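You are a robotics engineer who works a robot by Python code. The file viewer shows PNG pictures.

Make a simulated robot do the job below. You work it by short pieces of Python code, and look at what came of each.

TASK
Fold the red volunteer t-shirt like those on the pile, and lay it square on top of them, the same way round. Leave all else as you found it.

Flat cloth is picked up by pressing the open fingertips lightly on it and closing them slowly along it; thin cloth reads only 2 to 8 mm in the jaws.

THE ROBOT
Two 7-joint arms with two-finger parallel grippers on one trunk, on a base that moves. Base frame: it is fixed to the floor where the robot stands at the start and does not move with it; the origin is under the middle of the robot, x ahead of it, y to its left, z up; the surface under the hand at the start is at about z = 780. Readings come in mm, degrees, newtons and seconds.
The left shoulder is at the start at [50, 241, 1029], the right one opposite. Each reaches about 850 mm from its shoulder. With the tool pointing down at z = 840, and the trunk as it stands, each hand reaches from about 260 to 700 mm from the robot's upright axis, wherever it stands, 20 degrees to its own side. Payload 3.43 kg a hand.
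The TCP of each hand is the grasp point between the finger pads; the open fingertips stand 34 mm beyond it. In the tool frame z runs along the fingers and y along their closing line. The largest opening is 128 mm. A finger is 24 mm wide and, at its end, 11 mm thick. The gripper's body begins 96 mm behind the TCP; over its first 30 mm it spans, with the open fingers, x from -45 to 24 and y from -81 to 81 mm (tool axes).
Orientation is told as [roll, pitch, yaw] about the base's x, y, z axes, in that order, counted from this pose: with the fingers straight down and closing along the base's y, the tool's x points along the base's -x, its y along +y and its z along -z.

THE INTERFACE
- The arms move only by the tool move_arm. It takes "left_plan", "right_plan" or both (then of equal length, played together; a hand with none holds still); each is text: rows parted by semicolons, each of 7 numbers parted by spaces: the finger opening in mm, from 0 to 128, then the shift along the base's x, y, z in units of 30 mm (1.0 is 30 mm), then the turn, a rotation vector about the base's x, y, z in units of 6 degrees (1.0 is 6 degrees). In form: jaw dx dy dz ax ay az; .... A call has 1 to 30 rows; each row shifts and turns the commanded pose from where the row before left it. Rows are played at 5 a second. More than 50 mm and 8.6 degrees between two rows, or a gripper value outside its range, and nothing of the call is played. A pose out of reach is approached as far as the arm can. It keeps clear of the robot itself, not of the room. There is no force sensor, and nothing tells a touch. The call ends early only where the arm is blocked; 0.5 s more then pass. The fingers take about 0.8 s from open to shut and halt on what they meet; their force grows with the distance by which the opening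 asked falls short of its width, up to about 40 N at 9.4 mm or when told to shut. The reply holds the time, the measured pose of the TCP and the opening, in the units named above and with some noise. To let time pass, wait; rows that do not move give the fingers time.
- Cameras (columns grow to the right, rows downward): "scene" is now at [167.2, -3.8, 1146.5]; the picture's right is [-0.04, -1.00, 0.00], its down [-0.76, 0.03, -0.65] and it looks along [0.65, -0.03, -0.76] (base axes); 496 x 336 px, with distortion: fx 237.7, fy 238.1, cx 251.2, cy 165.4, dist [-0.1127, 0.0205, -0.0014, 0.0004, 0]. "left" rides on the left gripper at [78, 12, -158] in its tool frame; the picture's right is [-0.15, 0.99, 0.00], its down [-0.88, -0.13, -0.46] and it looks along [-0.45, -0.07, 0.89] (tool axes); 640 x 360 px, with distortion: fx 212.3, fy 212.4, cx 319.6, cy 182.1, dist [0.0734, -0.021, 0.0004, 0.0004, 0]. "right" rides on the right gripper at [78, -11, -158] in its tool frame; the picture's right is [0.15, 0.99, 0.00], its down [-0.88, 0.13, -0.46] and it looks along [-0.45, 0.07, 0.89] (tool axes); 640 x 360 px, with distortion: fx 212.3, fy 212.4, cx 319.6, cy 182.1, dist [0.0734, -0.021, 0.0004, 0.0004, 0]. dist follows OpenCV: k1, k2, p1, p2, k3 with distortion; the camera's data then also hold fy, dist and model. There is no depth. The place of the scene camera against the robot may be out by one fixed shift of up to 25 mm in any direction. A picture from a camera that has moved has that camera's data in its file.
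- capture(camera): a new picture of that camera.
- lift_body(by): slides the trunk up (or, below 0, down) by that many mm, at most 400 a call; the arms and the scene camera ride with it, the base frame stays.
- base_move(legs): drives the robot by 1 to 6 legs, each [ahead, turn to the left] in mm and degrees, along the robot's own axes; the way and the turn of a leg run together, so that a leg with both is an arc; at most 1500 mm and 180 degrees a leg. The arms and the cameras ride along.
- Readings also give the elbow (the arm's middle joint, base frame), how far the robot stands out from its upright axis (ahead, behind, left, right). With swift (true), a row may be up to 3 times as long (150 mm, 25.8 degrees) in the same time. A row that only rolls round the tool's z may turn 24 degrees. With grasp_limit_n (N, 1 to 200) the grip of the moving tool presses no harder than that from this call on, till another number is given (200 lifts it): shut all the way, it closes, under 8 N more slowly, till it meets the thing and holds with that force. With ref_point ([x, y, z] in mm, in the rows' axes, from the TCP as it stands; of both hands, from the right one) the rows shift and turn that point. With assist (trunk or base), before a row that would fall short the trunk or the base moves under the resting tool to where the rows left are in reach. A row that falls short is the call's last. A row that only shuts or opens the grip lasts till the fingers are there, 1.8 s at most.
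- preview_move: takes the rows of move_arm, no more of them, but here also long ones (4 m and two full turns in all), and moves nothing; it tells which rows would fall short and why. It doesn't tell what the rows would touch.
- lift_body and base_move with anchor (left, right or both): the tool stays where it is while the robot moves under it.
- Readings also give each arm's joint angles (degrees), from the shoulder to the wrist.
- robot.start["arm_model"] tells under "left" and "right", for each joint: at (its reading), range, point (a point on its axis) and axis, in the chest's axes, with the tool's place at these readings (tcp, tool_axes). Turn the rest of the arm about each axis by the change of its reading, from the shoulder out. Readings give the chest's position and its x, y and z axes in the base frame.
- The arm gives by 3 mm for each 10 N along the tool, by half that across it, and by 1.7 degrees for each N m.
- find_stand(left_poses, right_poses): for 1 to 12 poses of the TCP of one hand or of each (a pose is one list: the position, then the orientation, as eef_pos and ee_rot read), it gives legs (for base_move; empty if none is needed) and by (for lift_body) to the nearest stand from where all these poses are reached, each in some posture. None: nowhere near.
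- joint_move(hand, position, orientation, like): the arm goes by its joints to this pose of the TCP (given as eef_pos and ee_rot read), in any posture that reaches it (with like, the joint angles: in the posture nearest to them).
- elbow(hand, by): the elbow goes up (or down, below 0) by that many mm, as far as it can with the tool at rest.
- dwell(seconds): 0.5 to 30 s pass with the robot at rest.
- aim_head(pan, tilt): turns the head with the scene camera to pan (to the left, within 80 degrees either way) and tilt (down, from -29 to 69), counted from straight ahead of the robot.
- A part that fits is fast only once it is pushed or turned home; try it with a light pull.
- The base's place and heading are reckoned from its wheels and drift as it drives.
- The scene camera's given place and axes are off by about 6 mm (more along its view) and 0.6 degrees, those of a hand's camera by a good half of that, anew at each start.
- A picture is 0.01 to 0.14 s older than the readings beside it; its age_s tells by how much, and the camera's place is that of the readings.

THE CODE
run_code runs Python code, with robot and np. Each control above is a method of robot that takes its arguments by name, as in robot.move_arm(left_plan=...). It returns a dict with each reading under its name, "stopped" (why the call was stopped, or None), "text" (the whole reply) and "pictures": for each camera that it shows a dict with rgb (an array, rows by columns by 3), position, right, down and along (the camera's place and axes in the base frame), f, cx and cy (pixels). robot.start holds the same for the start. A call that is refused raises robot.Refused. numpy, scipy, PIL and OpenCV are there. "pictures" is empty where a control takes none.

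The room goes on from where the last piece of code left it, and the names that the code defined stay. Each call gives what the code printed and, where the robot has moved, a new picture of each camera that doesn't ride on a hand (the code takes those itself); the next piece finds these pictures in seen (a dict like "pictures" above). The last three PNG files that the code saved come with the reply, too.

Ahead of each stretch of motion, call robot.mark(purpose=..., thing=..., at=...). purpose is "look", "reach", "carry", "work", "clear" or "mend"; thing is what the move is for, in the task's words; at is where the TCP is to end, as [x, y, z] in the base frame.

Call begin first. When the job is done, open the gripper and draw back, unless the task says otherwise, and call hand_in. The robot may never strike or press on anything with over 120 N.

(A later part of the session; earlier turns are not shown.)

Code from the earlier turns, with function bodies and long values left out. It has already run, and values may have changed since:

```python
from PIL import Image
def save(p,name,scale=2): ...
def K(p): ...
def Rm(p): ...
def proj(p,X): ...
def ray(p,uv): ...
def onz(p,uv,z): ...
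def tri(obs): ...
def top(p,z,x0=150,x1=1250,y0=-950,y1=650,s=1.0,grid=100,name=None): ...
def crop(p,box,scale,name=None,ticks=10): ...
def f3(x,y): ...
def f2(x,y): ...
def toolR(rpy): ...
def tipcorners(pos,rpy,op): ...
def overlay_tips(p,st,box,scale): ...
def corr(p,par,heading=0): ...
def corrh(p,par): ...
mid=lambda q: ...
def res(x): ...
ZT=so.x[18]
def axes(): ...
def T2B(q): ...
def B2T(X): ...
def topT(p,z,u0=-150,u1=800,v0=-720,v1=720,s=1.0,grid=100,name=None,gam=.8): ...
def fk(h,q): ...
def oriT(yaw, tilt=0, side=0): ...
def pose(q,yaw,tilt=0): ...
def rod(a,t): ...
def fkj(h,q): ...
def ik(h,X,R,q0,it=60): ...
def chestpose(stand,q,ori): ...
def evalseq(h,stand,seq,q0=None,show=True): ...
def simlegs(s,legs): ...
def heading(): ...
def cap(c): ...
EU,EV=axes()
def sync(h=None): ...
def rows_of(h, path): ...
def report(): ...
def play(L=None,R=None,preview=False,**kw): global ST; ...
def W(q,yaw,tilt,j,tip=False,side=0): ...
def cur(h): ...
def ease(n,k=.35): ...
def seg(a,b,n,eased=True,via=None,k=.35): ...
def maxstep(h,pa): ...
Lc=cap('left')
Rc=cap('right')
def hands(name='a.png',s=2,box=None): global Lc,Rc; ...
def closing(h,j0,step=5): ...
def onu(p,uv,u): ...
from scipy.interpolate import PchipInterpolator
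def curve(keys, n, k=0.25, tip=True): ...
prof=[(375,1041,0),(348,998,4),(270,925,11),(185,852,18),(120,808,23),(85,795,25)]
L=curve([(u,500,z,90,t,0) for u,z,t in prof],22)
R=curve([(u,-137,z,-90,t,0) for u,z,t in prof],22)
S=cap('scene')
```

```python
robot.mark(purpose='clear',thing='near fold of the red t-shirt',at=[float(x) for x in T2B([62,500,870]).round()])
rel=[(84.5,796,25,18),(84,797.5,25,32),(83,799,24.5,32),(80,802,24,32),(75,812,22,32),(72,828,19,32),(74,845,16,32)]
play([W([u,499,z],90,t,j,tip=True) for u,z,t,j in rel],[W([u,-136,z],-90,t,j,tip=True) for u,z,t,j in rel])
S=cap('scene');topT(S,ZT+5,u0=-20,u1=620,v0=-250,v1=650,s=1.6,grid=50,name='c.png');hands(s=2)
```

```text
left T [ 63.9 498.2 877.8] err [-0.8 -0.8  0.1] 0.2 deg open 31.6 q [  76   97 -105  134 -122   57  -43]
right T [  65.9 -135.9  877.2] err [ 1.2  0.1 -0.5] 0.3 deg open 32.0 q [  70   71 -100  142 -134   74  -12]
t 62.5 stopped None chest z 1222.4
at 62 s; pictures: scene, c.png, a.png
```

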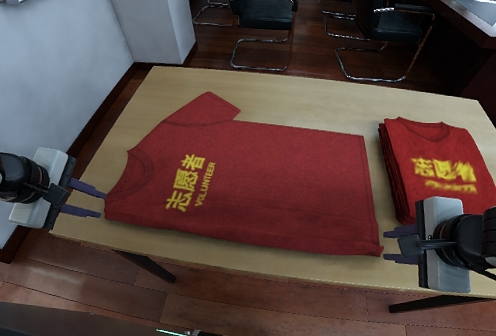

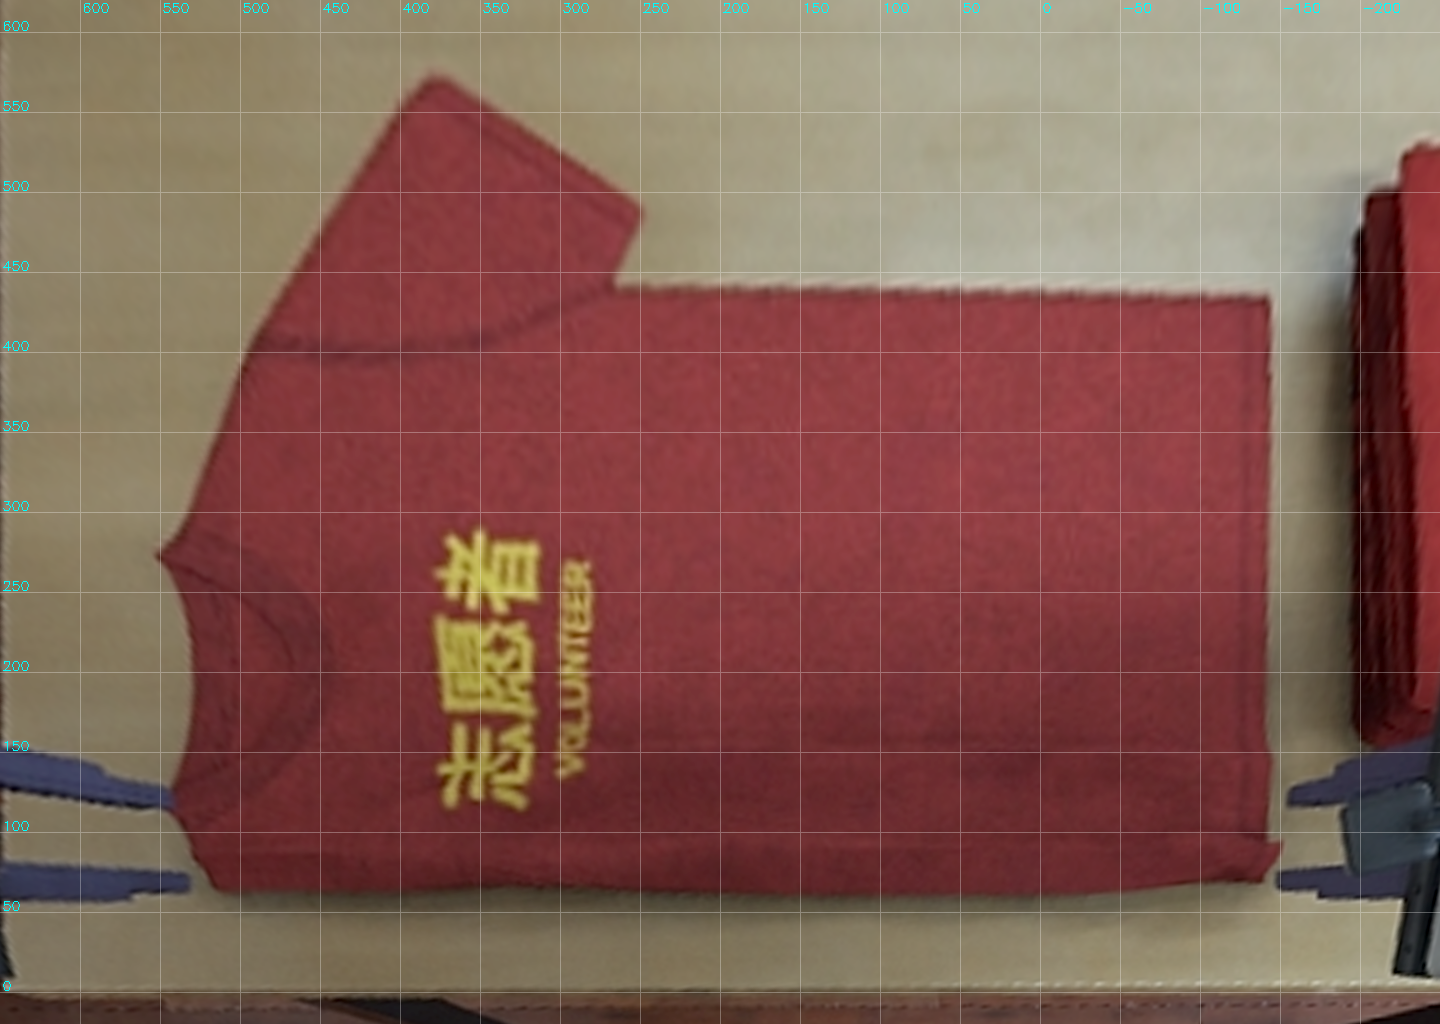

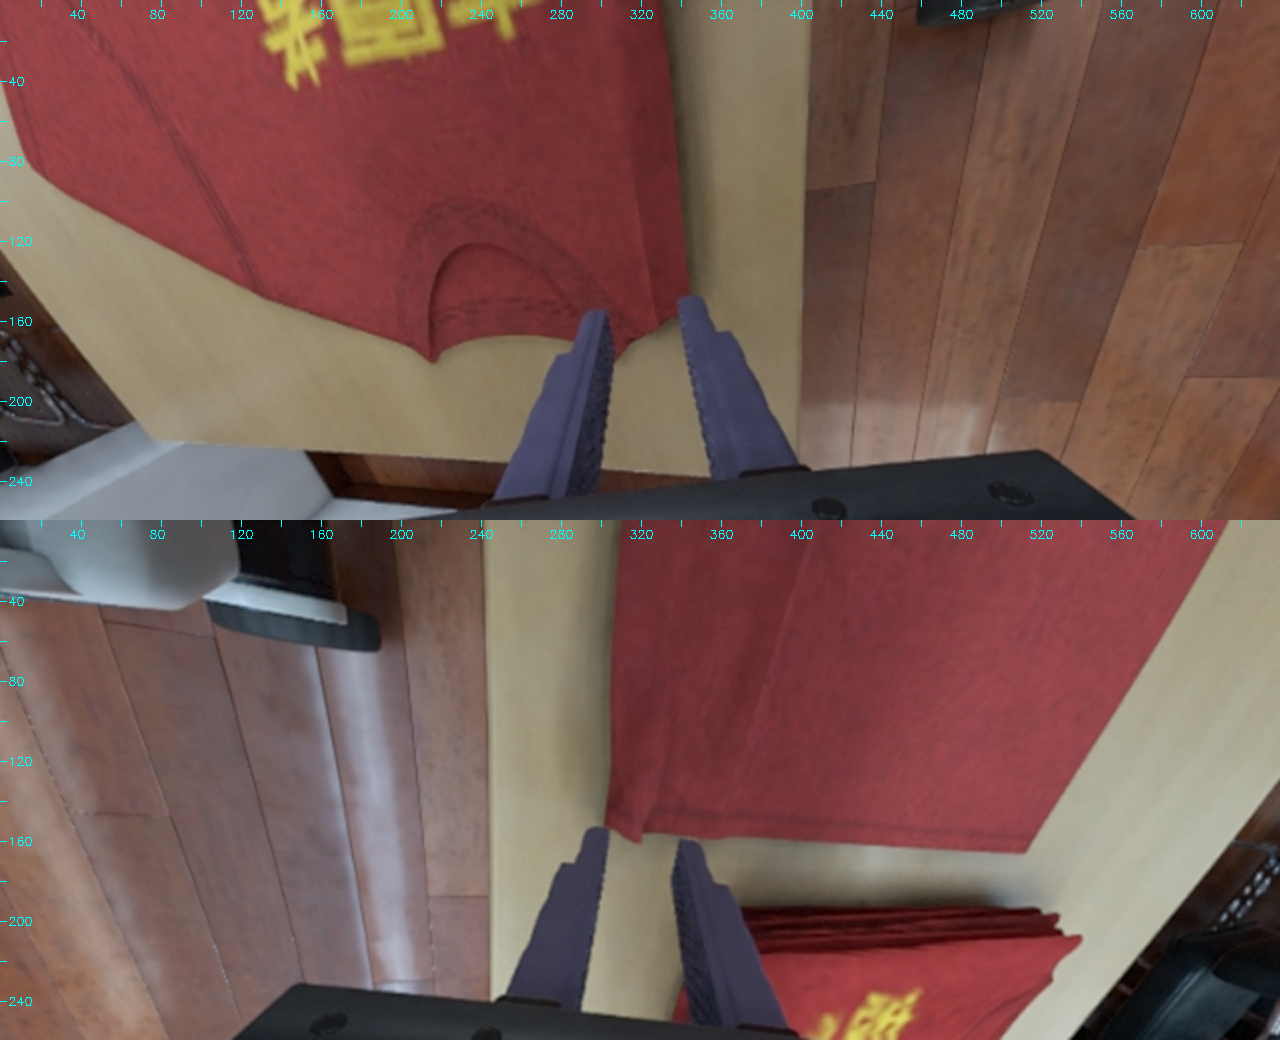

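```python
robot.mark(purpose='reach',thing='far fold line of the red t-shirt, at shoulder and hem',at=[float(x) for x in T2B([333,494,815]).round()])
def J(pa,j): return [(p,r,j) for p,r,_ in pa]
L=J(curve([(74,499,845,90,16,56),(190,497,868,90,8,56),(300,494,845,90,1,56),(331,494,812,90,0,56),(333,494,780.5,90,0,56)],15),56)
R=J(curve([(74,-136,845,-90,16,56),(190,-132,868,-90,8,56),(300,-129,845,-90,1,56),(331,-128,812,-90,0,56),(333,-128,780.5,-90,0,56)],15),56)
print(maxstep('left',L));play(L,R,preview=True)
play(L,R)
hands(s=2);S=cap('scene');topT(S,ZT+5,u0=-20,u1=620,v0=-250,v1=650,s=1.6,grid=50,name='c.png')
```

```text
(np.float64(27.6), np.float64(1.8))
every row is in reach
left T [333.3 493.  815.8] err [ 0.3 -1.   1.3] 0.1 deg open 55.8 q [  76   35 -100   44  -84   69  -81]
right T [ 333.5 -128.   816.5] err [ 0.5 -0.   2. ] 0.2 deg open 56.1 q [ 73  25 -92  52 -97  74 -63]
t 66.0 stopped None chest z 1220.5
at 66 s; pictures: scene, a.png, c.png
```

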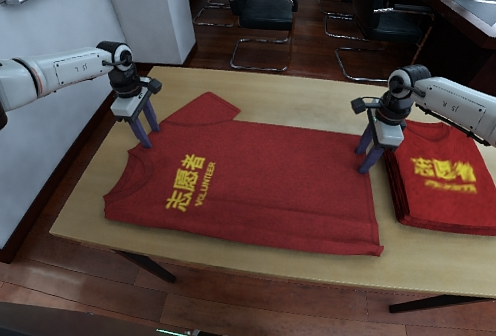

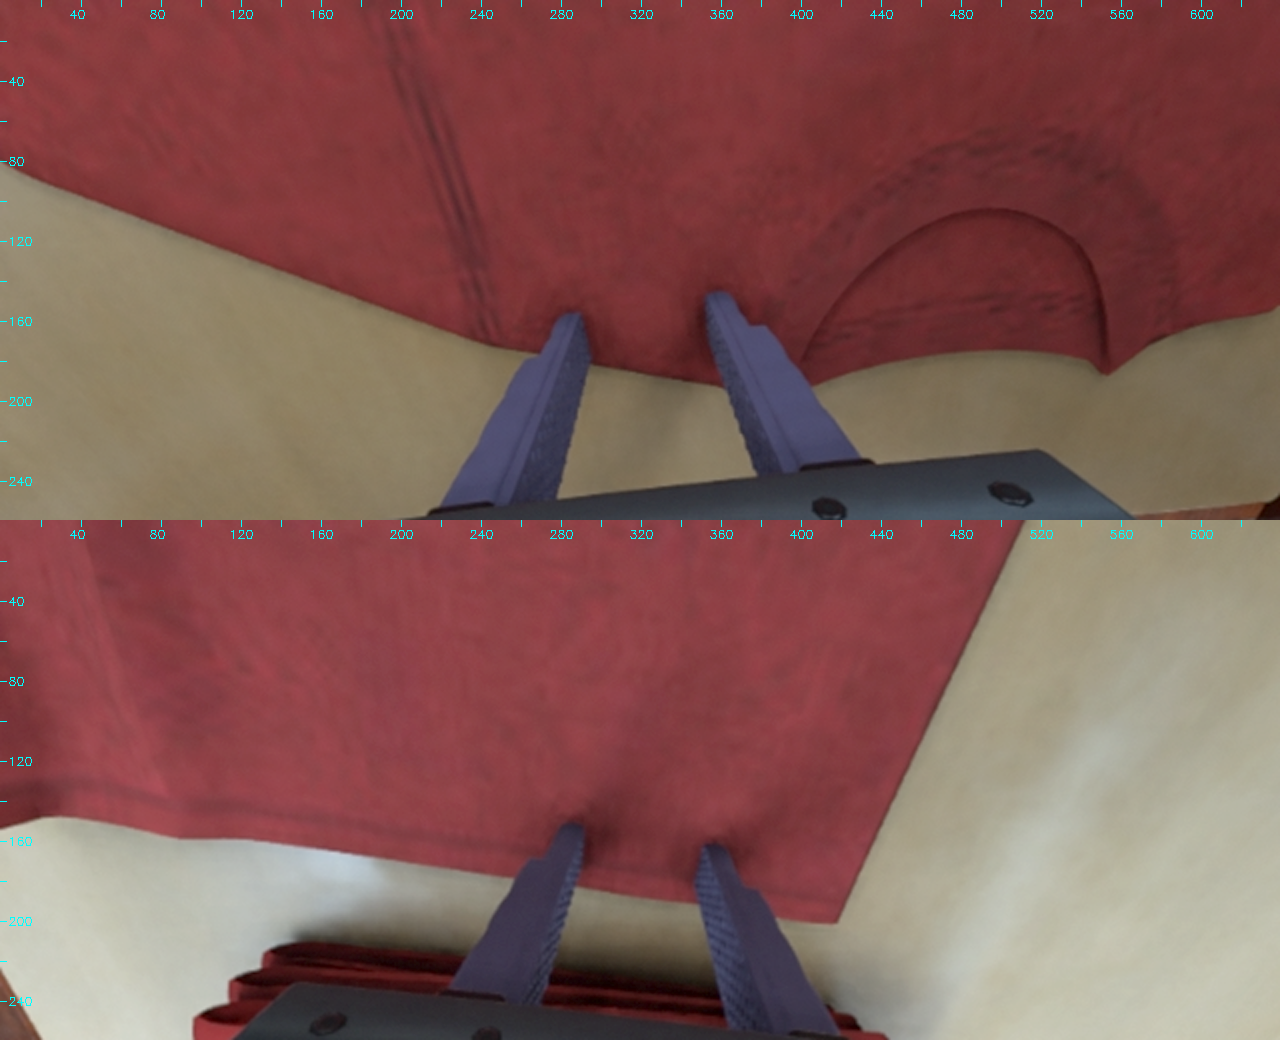

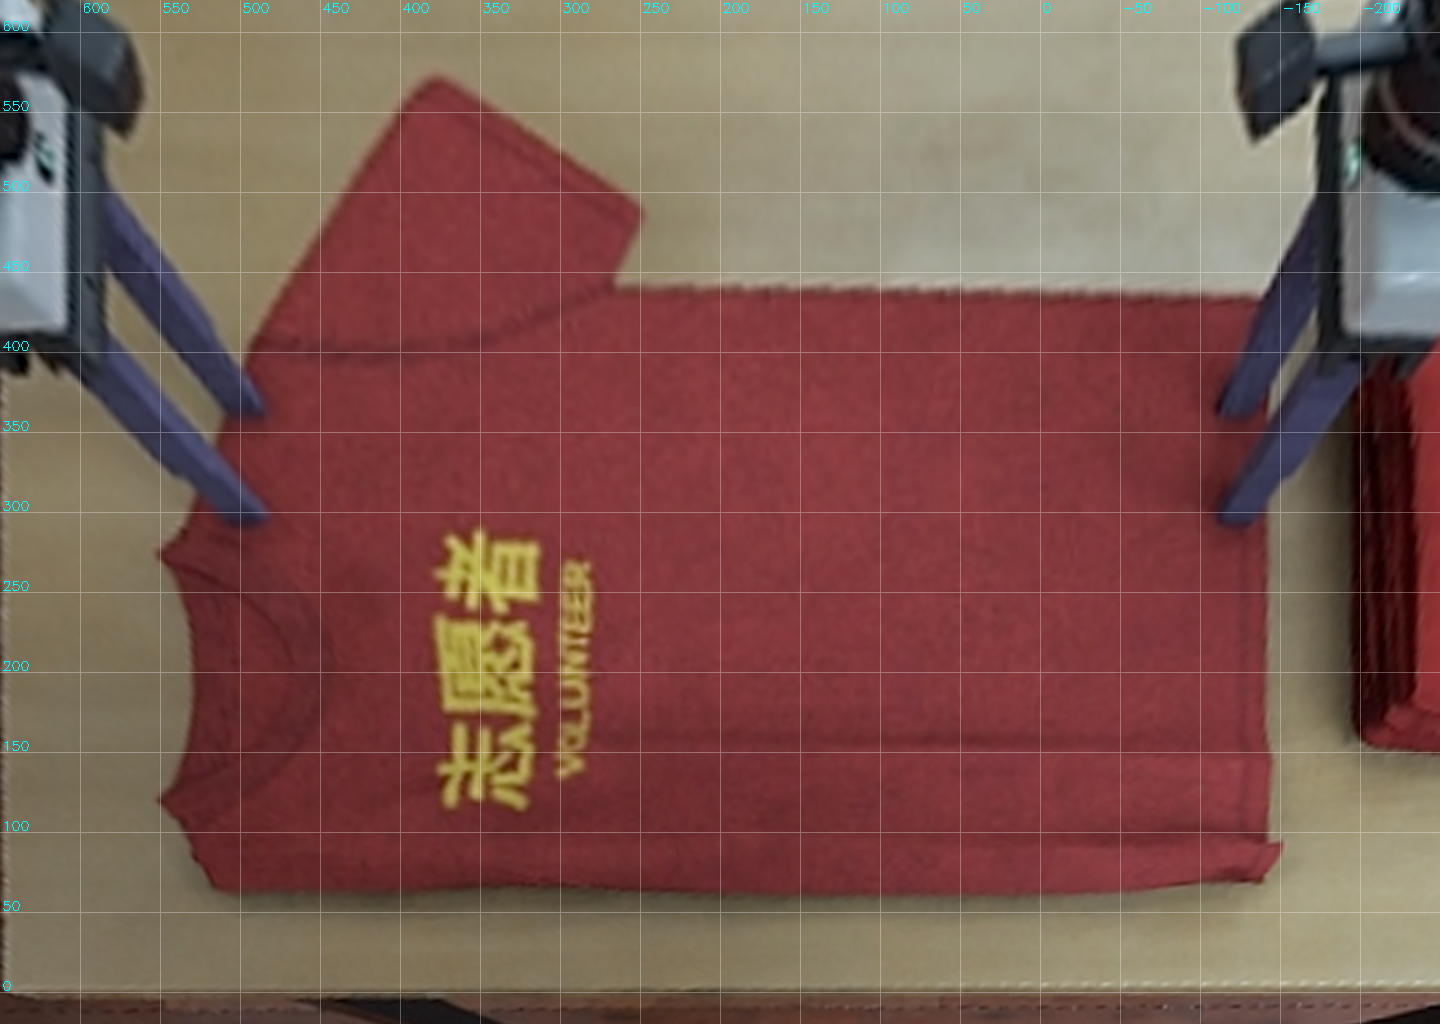

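```python
js=[51,46,41,36,31,26,21,16,11,6,0,0,0];us=[332.7,330.5,328,325.5,323,320.5,318,315.5,313,310.5,308.5,307.5,307]
play([W([u,494,813.8],90,0,j) for u,j in zip(us,js)],[W([u,-128,814.2],-90,0,j) for u,j in zip(us,js)])
hands(s=3,box=(110,40,530,240));S=cap('scene');topT(S,ZT+5,u0=-20,u1=620,v0=-250,v1=650,s=1.6,grid=50,name='c.png')
```

```text
left T [308.  492.9 816.8] err [ 1.  -1.1  3. ] 0.4 deg open 3.9 q [  77   42 -102   57  -87   68  -75]
right T [ 309.  -127.6  816.8] err [2.  0.4 2.6] 0.6 deg open 3.3 q [ 73  31 -92  63 -98  73 -57]
t 69.2 stopped None chest z 1222.8
at 69 s; pictures: scene, a.png, c.png
```

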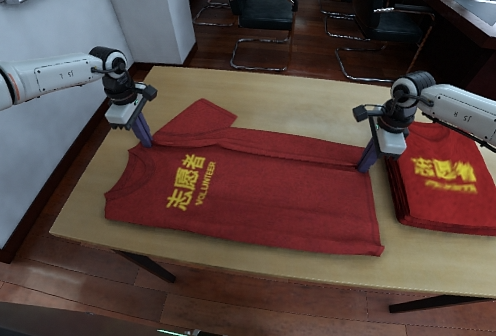

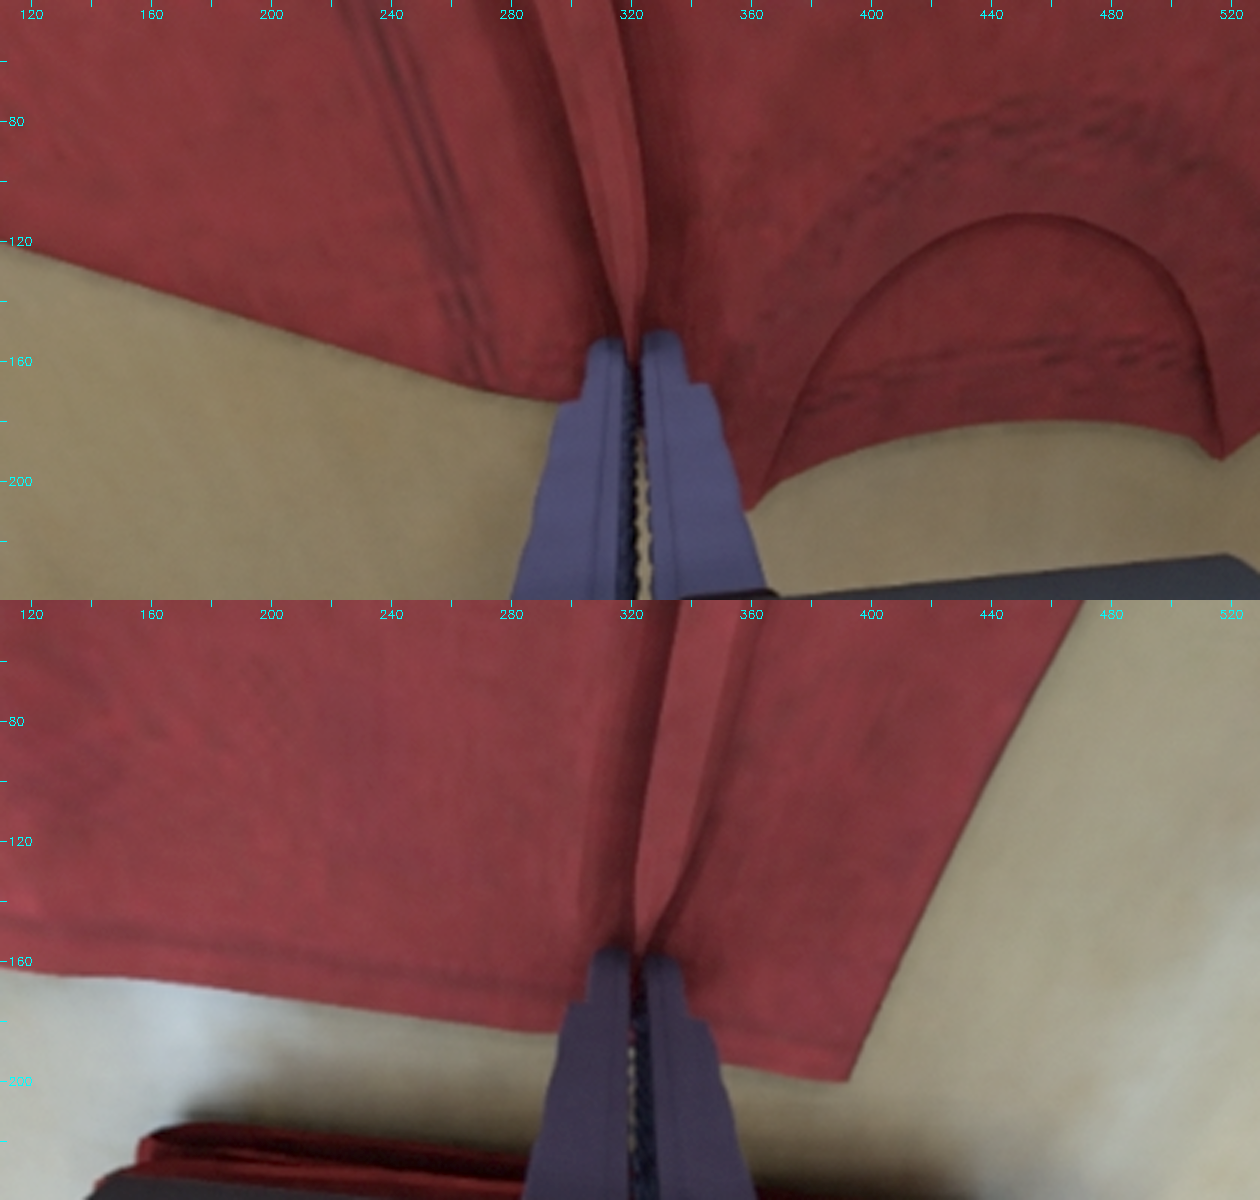

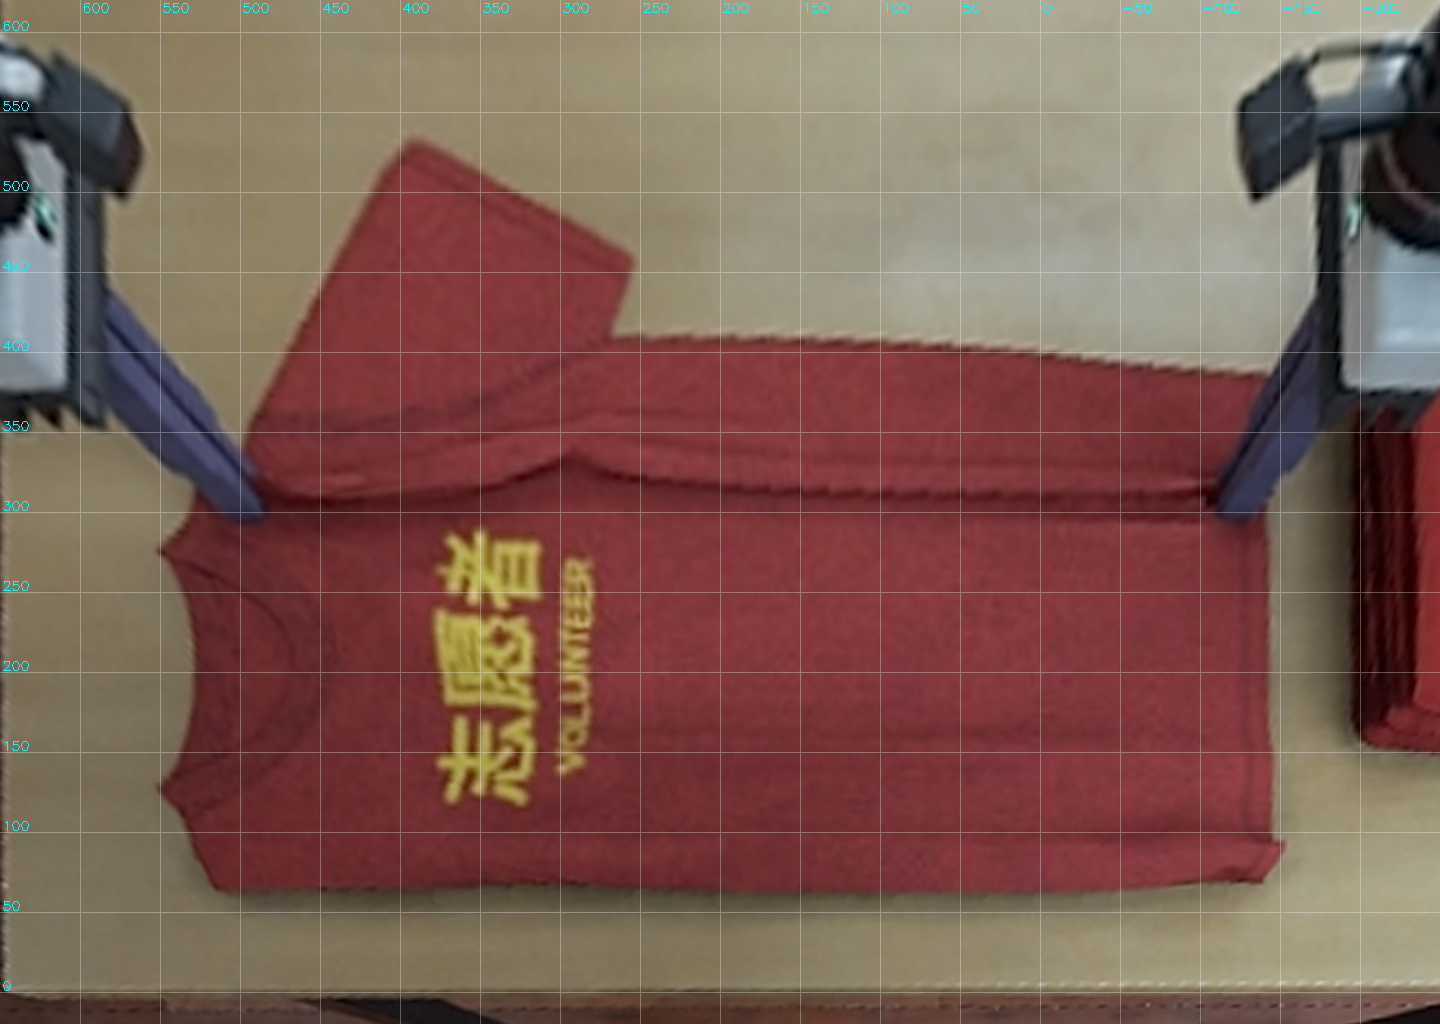

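```python
robot.mark(purpose='work',thing='fold the far side and sleeve of the red t-shirt under',at=[float(x) for x in T2B([310,497,830]).round()])
prof=[(307,780,0),(298,806,.3),(275,840,.6),(222,903,1),(175,952,1),(135,990,1),(100,1014,1)]
L=curve([(u,494+4*s,z,90,0,0) for u,z,s in prof],20);R=curve([(u,-128-6*s,z,-90,0,0) for u,z,s in prof],20)
print(maxstep('left',L));play(L,R,preview=True)
play(L,R)
hands(s=2);S=cap('scene');crop(S,(0,60,496,336),3,'b.png')
```

```text
(np.float64(19.5), np.float64(0.0))
every row is in reach
left T [  99.4  495.3 1047.7] err [-0.6 -2.7 -0.3] 0.4 deg open 3.9 q [102  83 -90 120 -83  99 -52]
right T [ 100.5 -134.7 1047.5] err [ 0.5 -0.7 -0.5] 0.2 deg open 3.7 q [ 94  62 -82 126 -82  98 -26]
t 73.6 stopped None chest z 1223.3
at 75 s; pictures: scene, a.png, b.png
```

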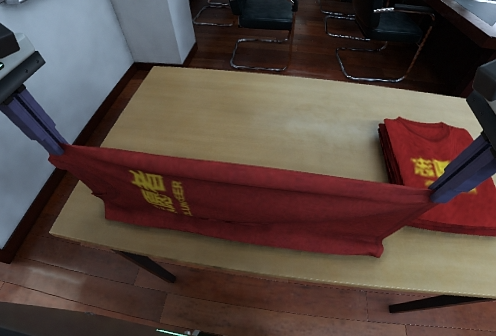

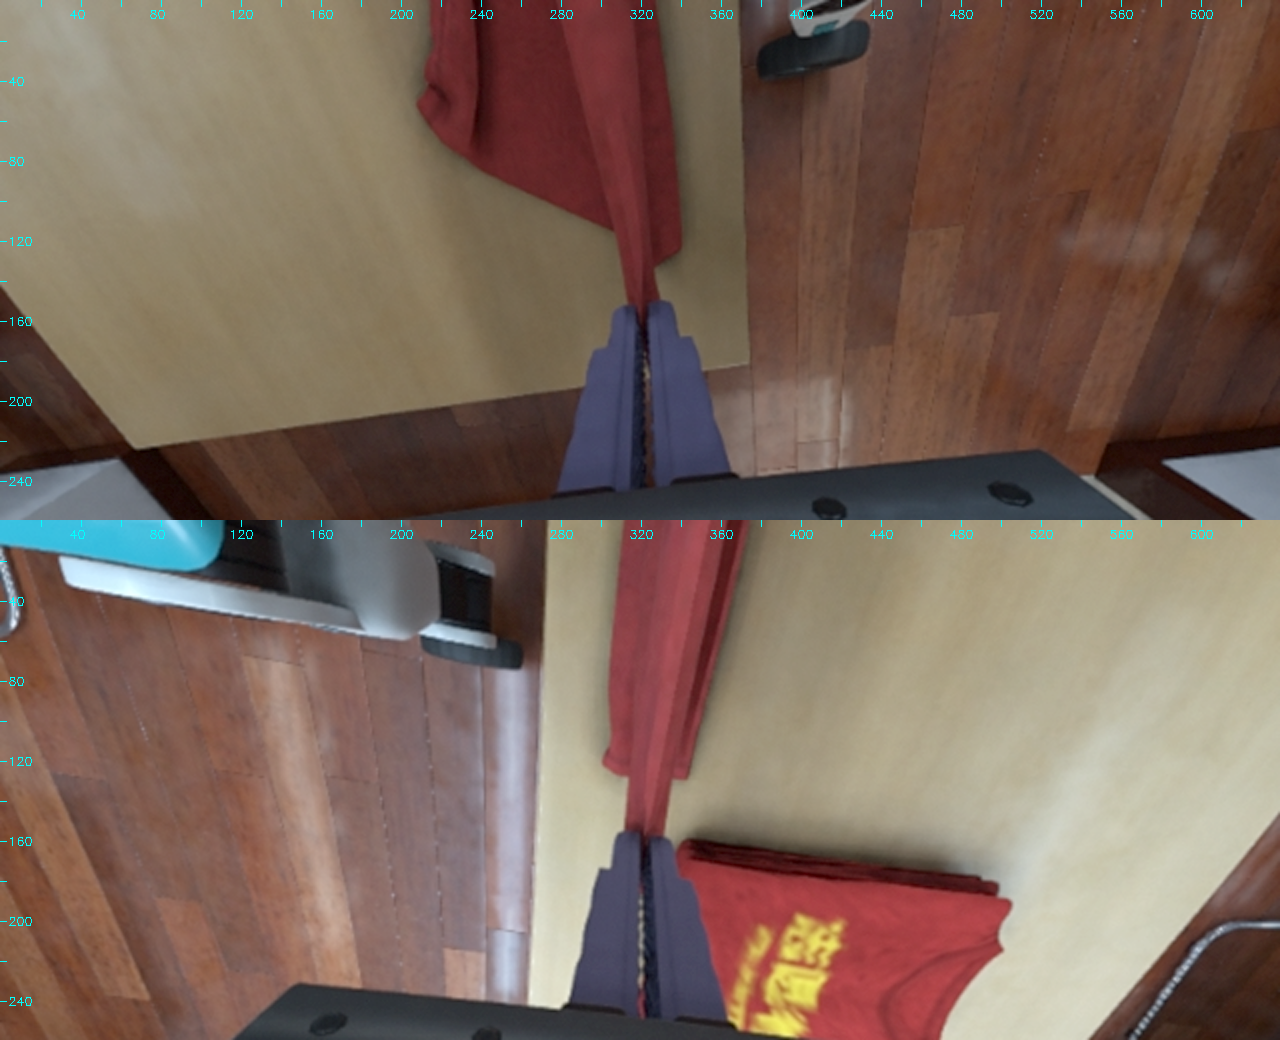

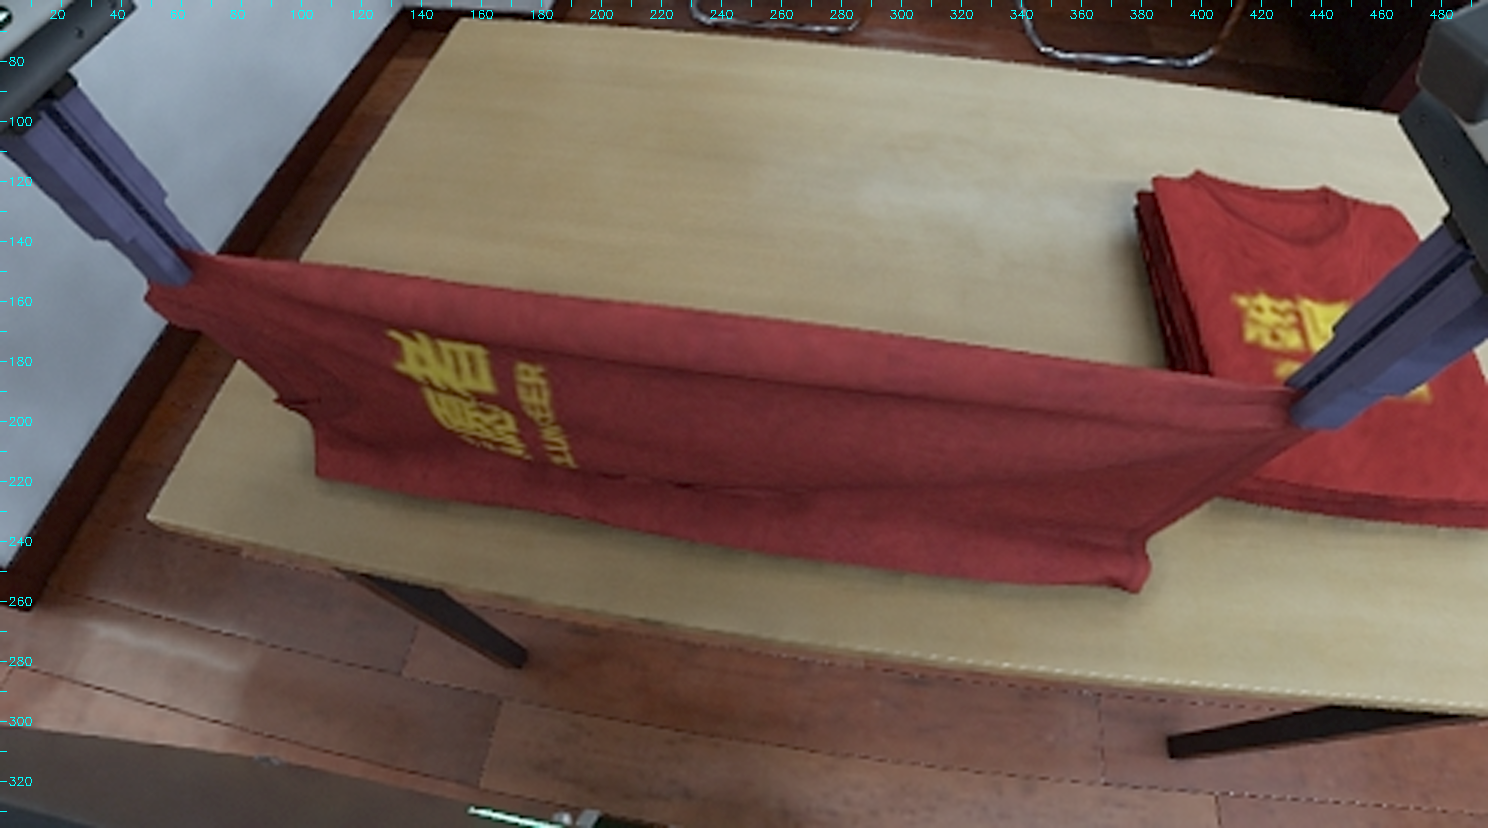

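```python
crop(Lc,(180,0,380,160),7,'a.png')
Image.fromarray(np.hstack([topT(Lc,ZT+3,u0=0,u1=400,v0=280,v1=580,s=2.4,grid=50,gam=.6),topT(Rc,ZT+3,u0=0,u1=400,v0=-200,v1=100,s=2.4,grid=50,gam=.6)])).save('b.png')
```

```text
at 75 s; pictures: a.png, b.png
```

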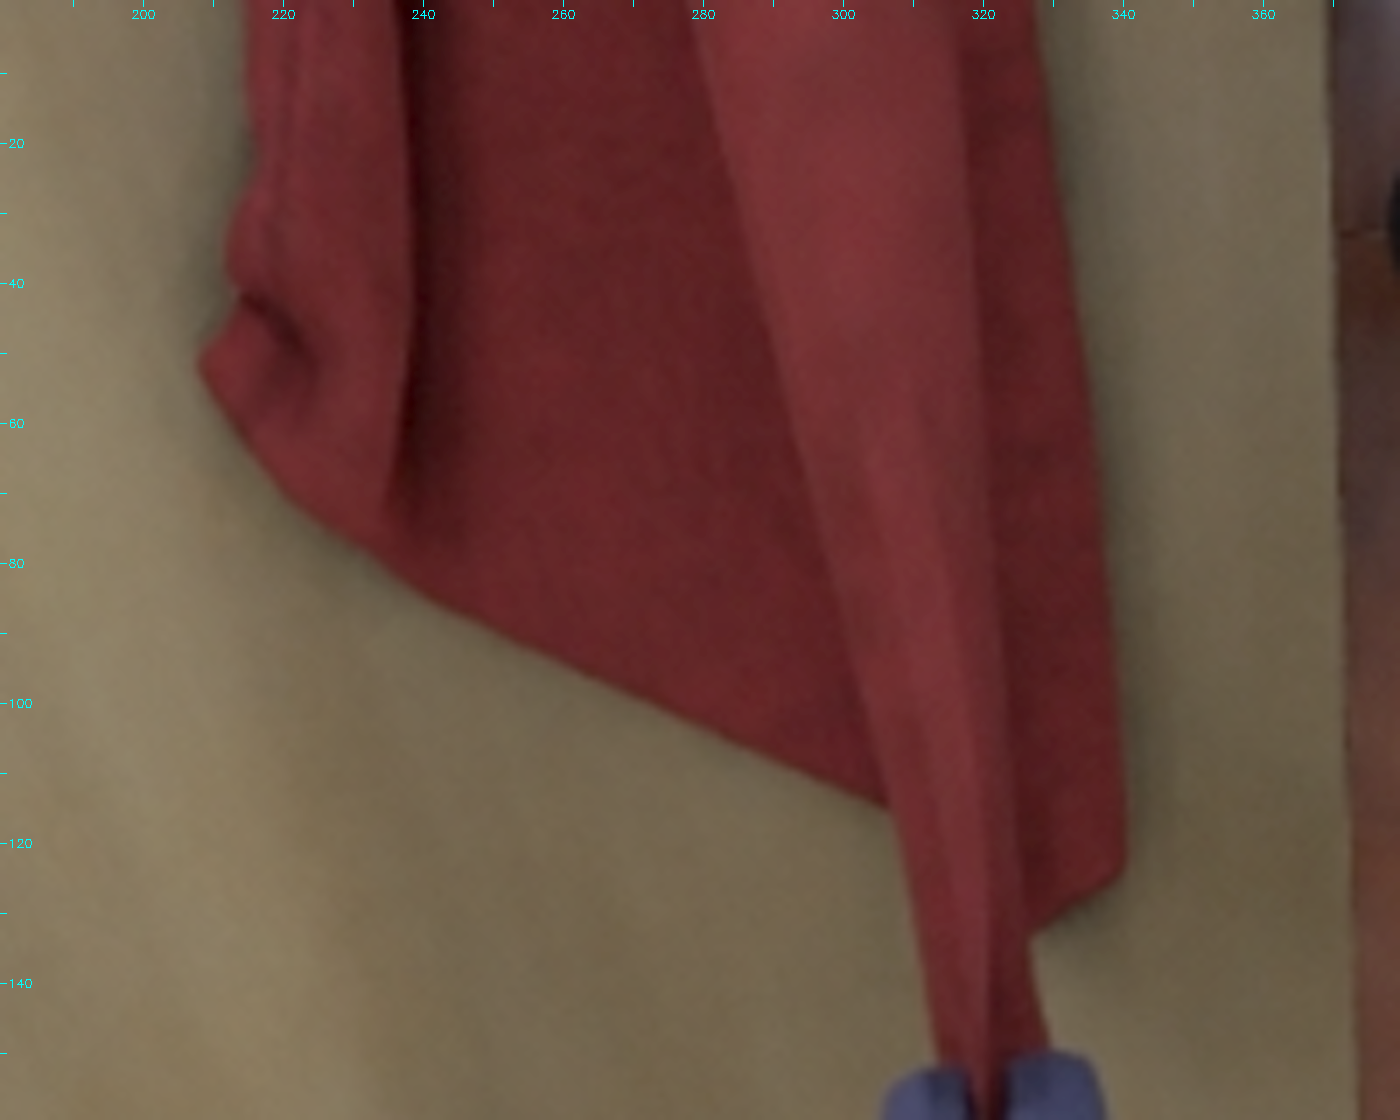

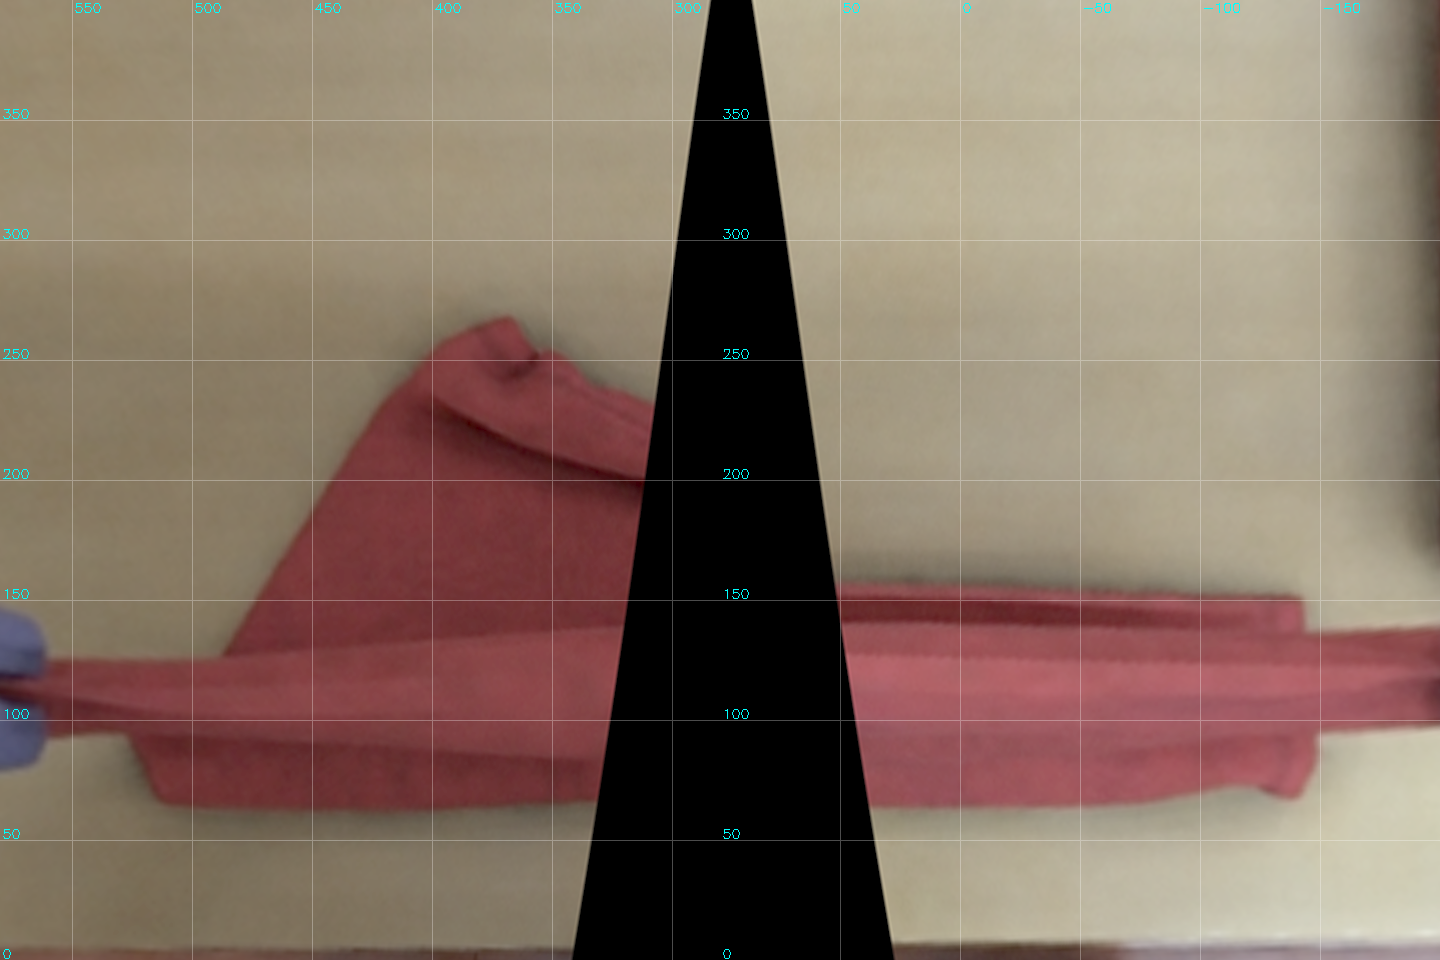

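```python
prof=[(100,1014,0),(108,996,-1),(150,950,-4),(195,900,-6),(232,860,-8),(272,822,-9),(298,801,-9),(309,794,-9)]
L=curve([(u,497,z,90,t,0) for u,z,t in prof],22);R=curve([(u,-133,z,-90,t,0) for u,z,t in prof],22)
print(maxstep('left',L));play(L,R,preview=True)
play(L,R)
hands(s=2);S=cap('scene');crop(S,(20,60,490,330),3,'b.png');topT(S,ZT+8,u0=-20,u1=520,v0=-250,v1=650,s=1.6,grid=50,name='c.png')
```

```text
(np.float64(17.8), np.float64(0.8))
every row is in reach
left T [312.5 494.9 826.3] err [-1.9 -2.1 -1.3] 0.3 deg open 3.9 q [  77   31 -102   35  -81   80  -86]
right T [ 312.9 -133.2  827.6] err [-1.5 -0.2  0. ] 0.0 deg open 3.7 q [ 74  22 -91  44 -92  83 -68]
t 79.4 stopped None chest z 1223.0
at 80 s; pictures: scene, a.png, b.png, c.png
```

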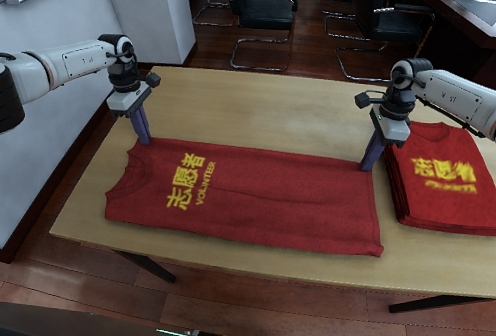

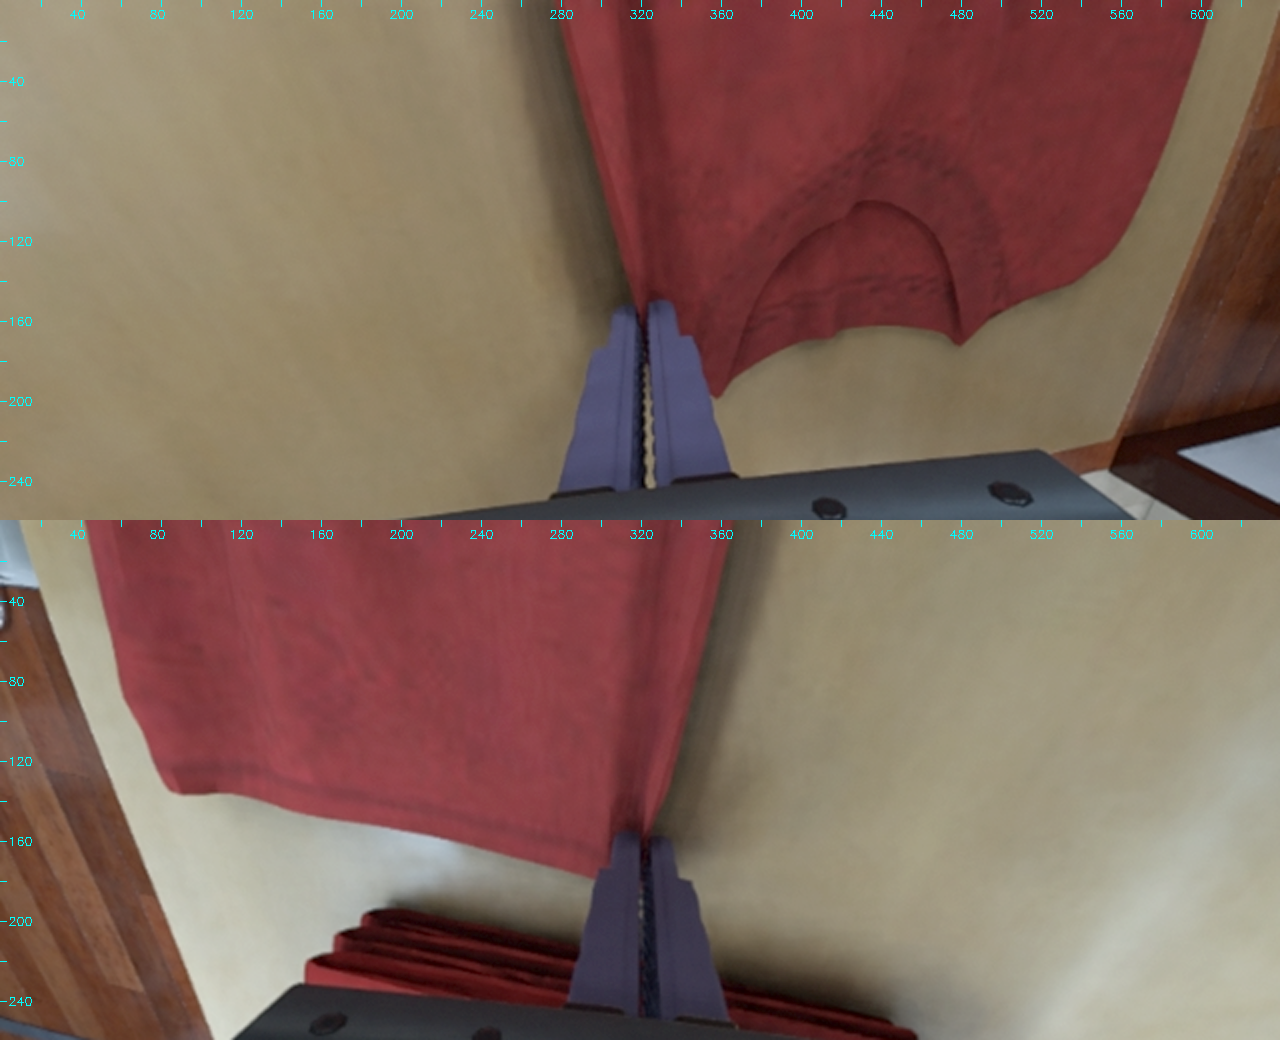

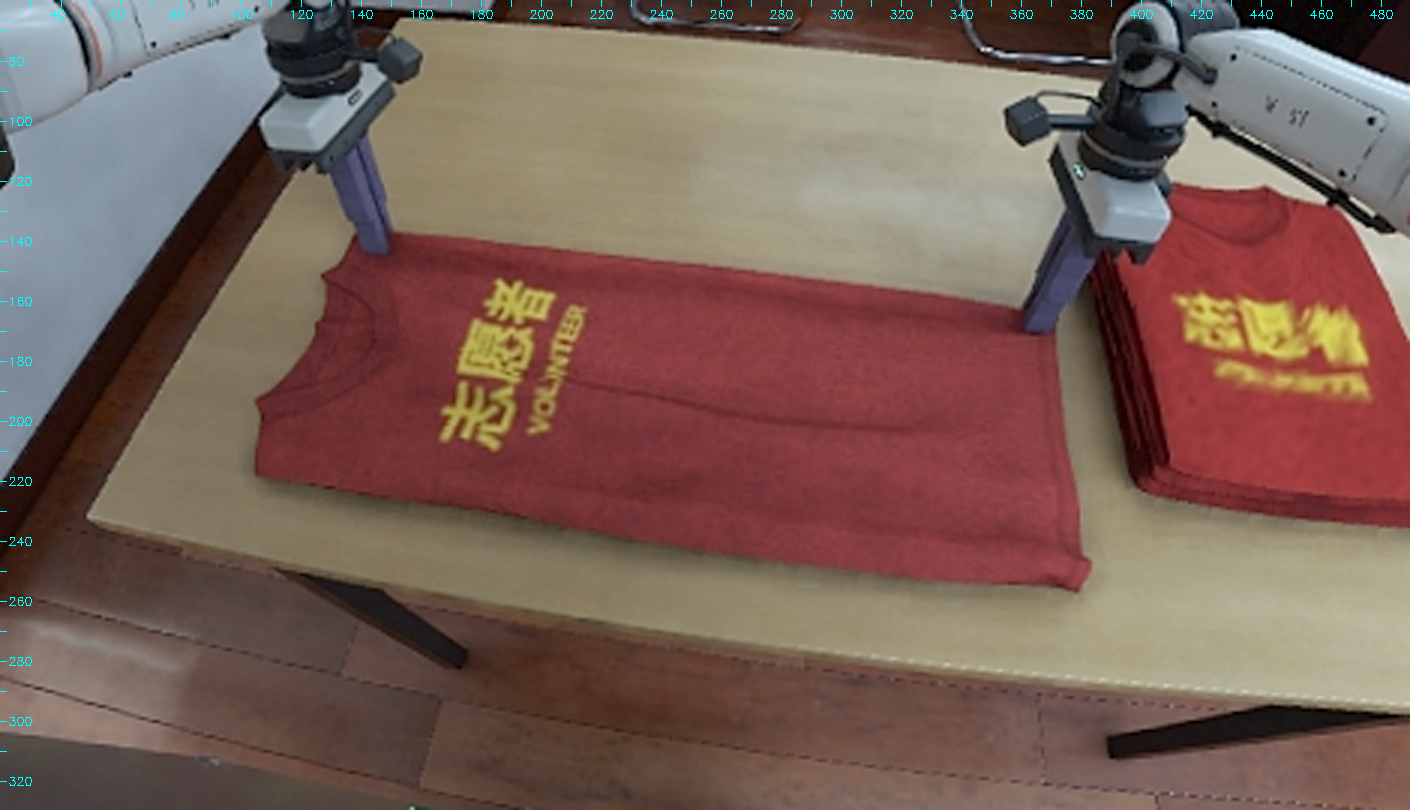

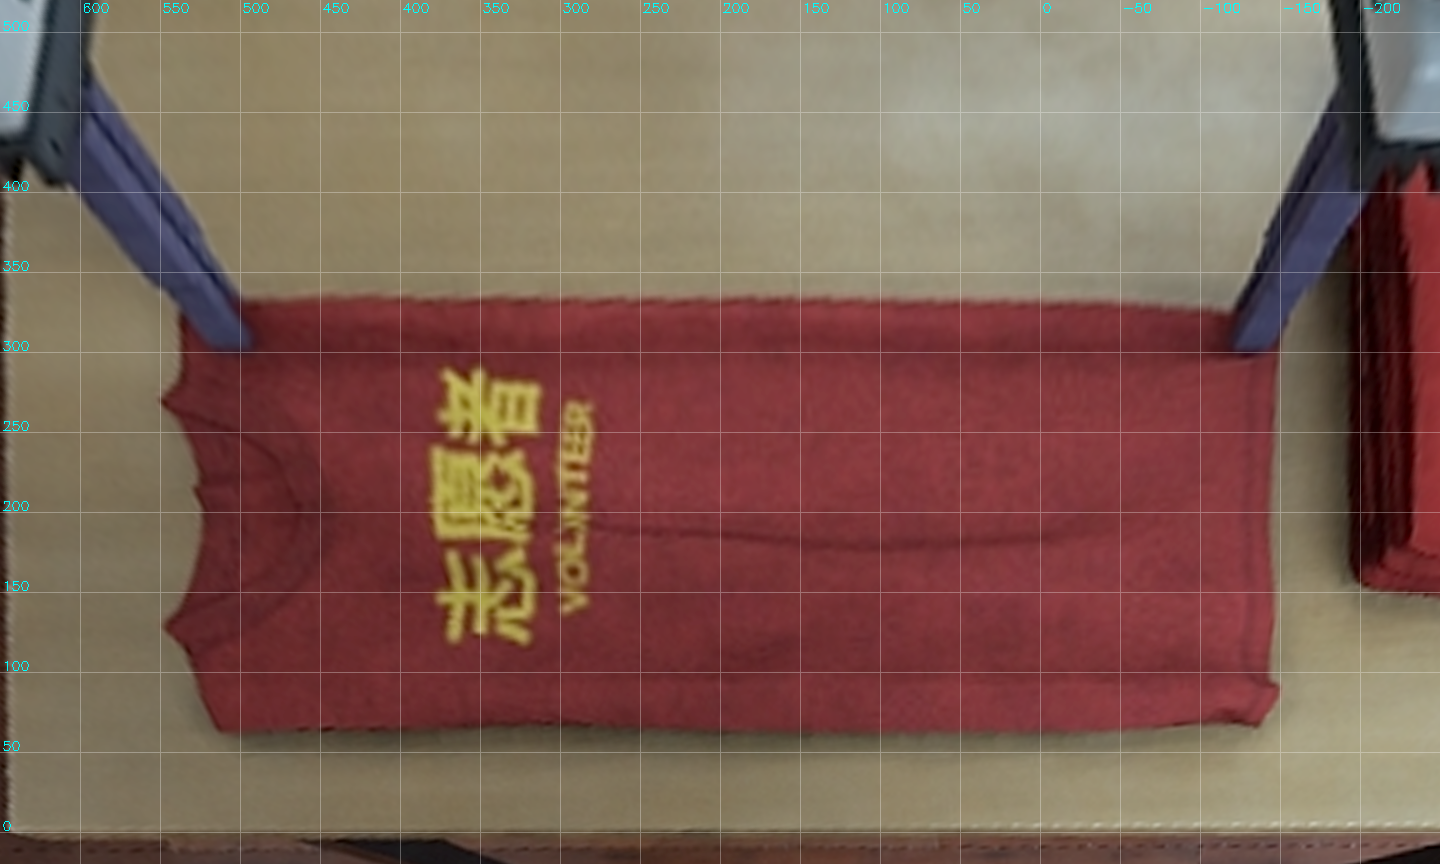

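```python
L=[W([309+d,497,793],90,-9,0,tip=True) for d in(4,9,13,14)];R=[W([309+d,-133,793],-90,-9,0,tip=True) for d in(3,6,9,10)]
play(L,R)
robot.mark(purpose='clear',thing='far fold of the red t-shirt',at=[float(x) for x in T2B([335,480,900]).round()])
rel=[(0.3,794,-9,18),(0.8,795,-9,32),(2,796.5,-8.5,32),(6,799,-7,32),(13,807,-5,32),(18,822,-2,32),(19,842,0,32),(15,862,0,32)]
play([W([323+u,497,z],90,t,j,tip=True) for u,z,t,j in rel],[W([319+u,-133,z],-90,t,j,tip=True) for u,z,t,j in rel])
hands(s=2);S=cap('scene');crop(S,(20,60,490,330),3,'b.png');topT(S,ZT+8,u0=-20,u1=520,v0=-250,v1=650,s=1.6,grid=50,name='c.png')
```

```text
left T [327.4 493.4 826.6] err [-0.9 -3.6  0. ] 0.3 deg open 3.9 q [  76   23 -100   20  -80   81  -93]
right T [ 323.6 -133.4  825.9] err [-0.7 -0.4 -0.7] 0.0 deg open 3.7 q [ 74  19 -91  38 -91  83 -71]
t 80.9 stopped None chest z 1223.0
left T [336.7 495.8 896.7] err [-1.3 -1.2  0.7] 0.2 deg open 32.3 q [  85   40 -101   52  -84   77  -78]
right T [ 332.4 -133.2  895.6] err [-1.6 -0.2 -0.4] 0.3 deg open 31.6 q [ 81  30 -90  60 -95  82 -59]
t 83.1 stopped None chest z 1223.0
at 83 s; pictures: scene, a.png, b.png, c.png
```

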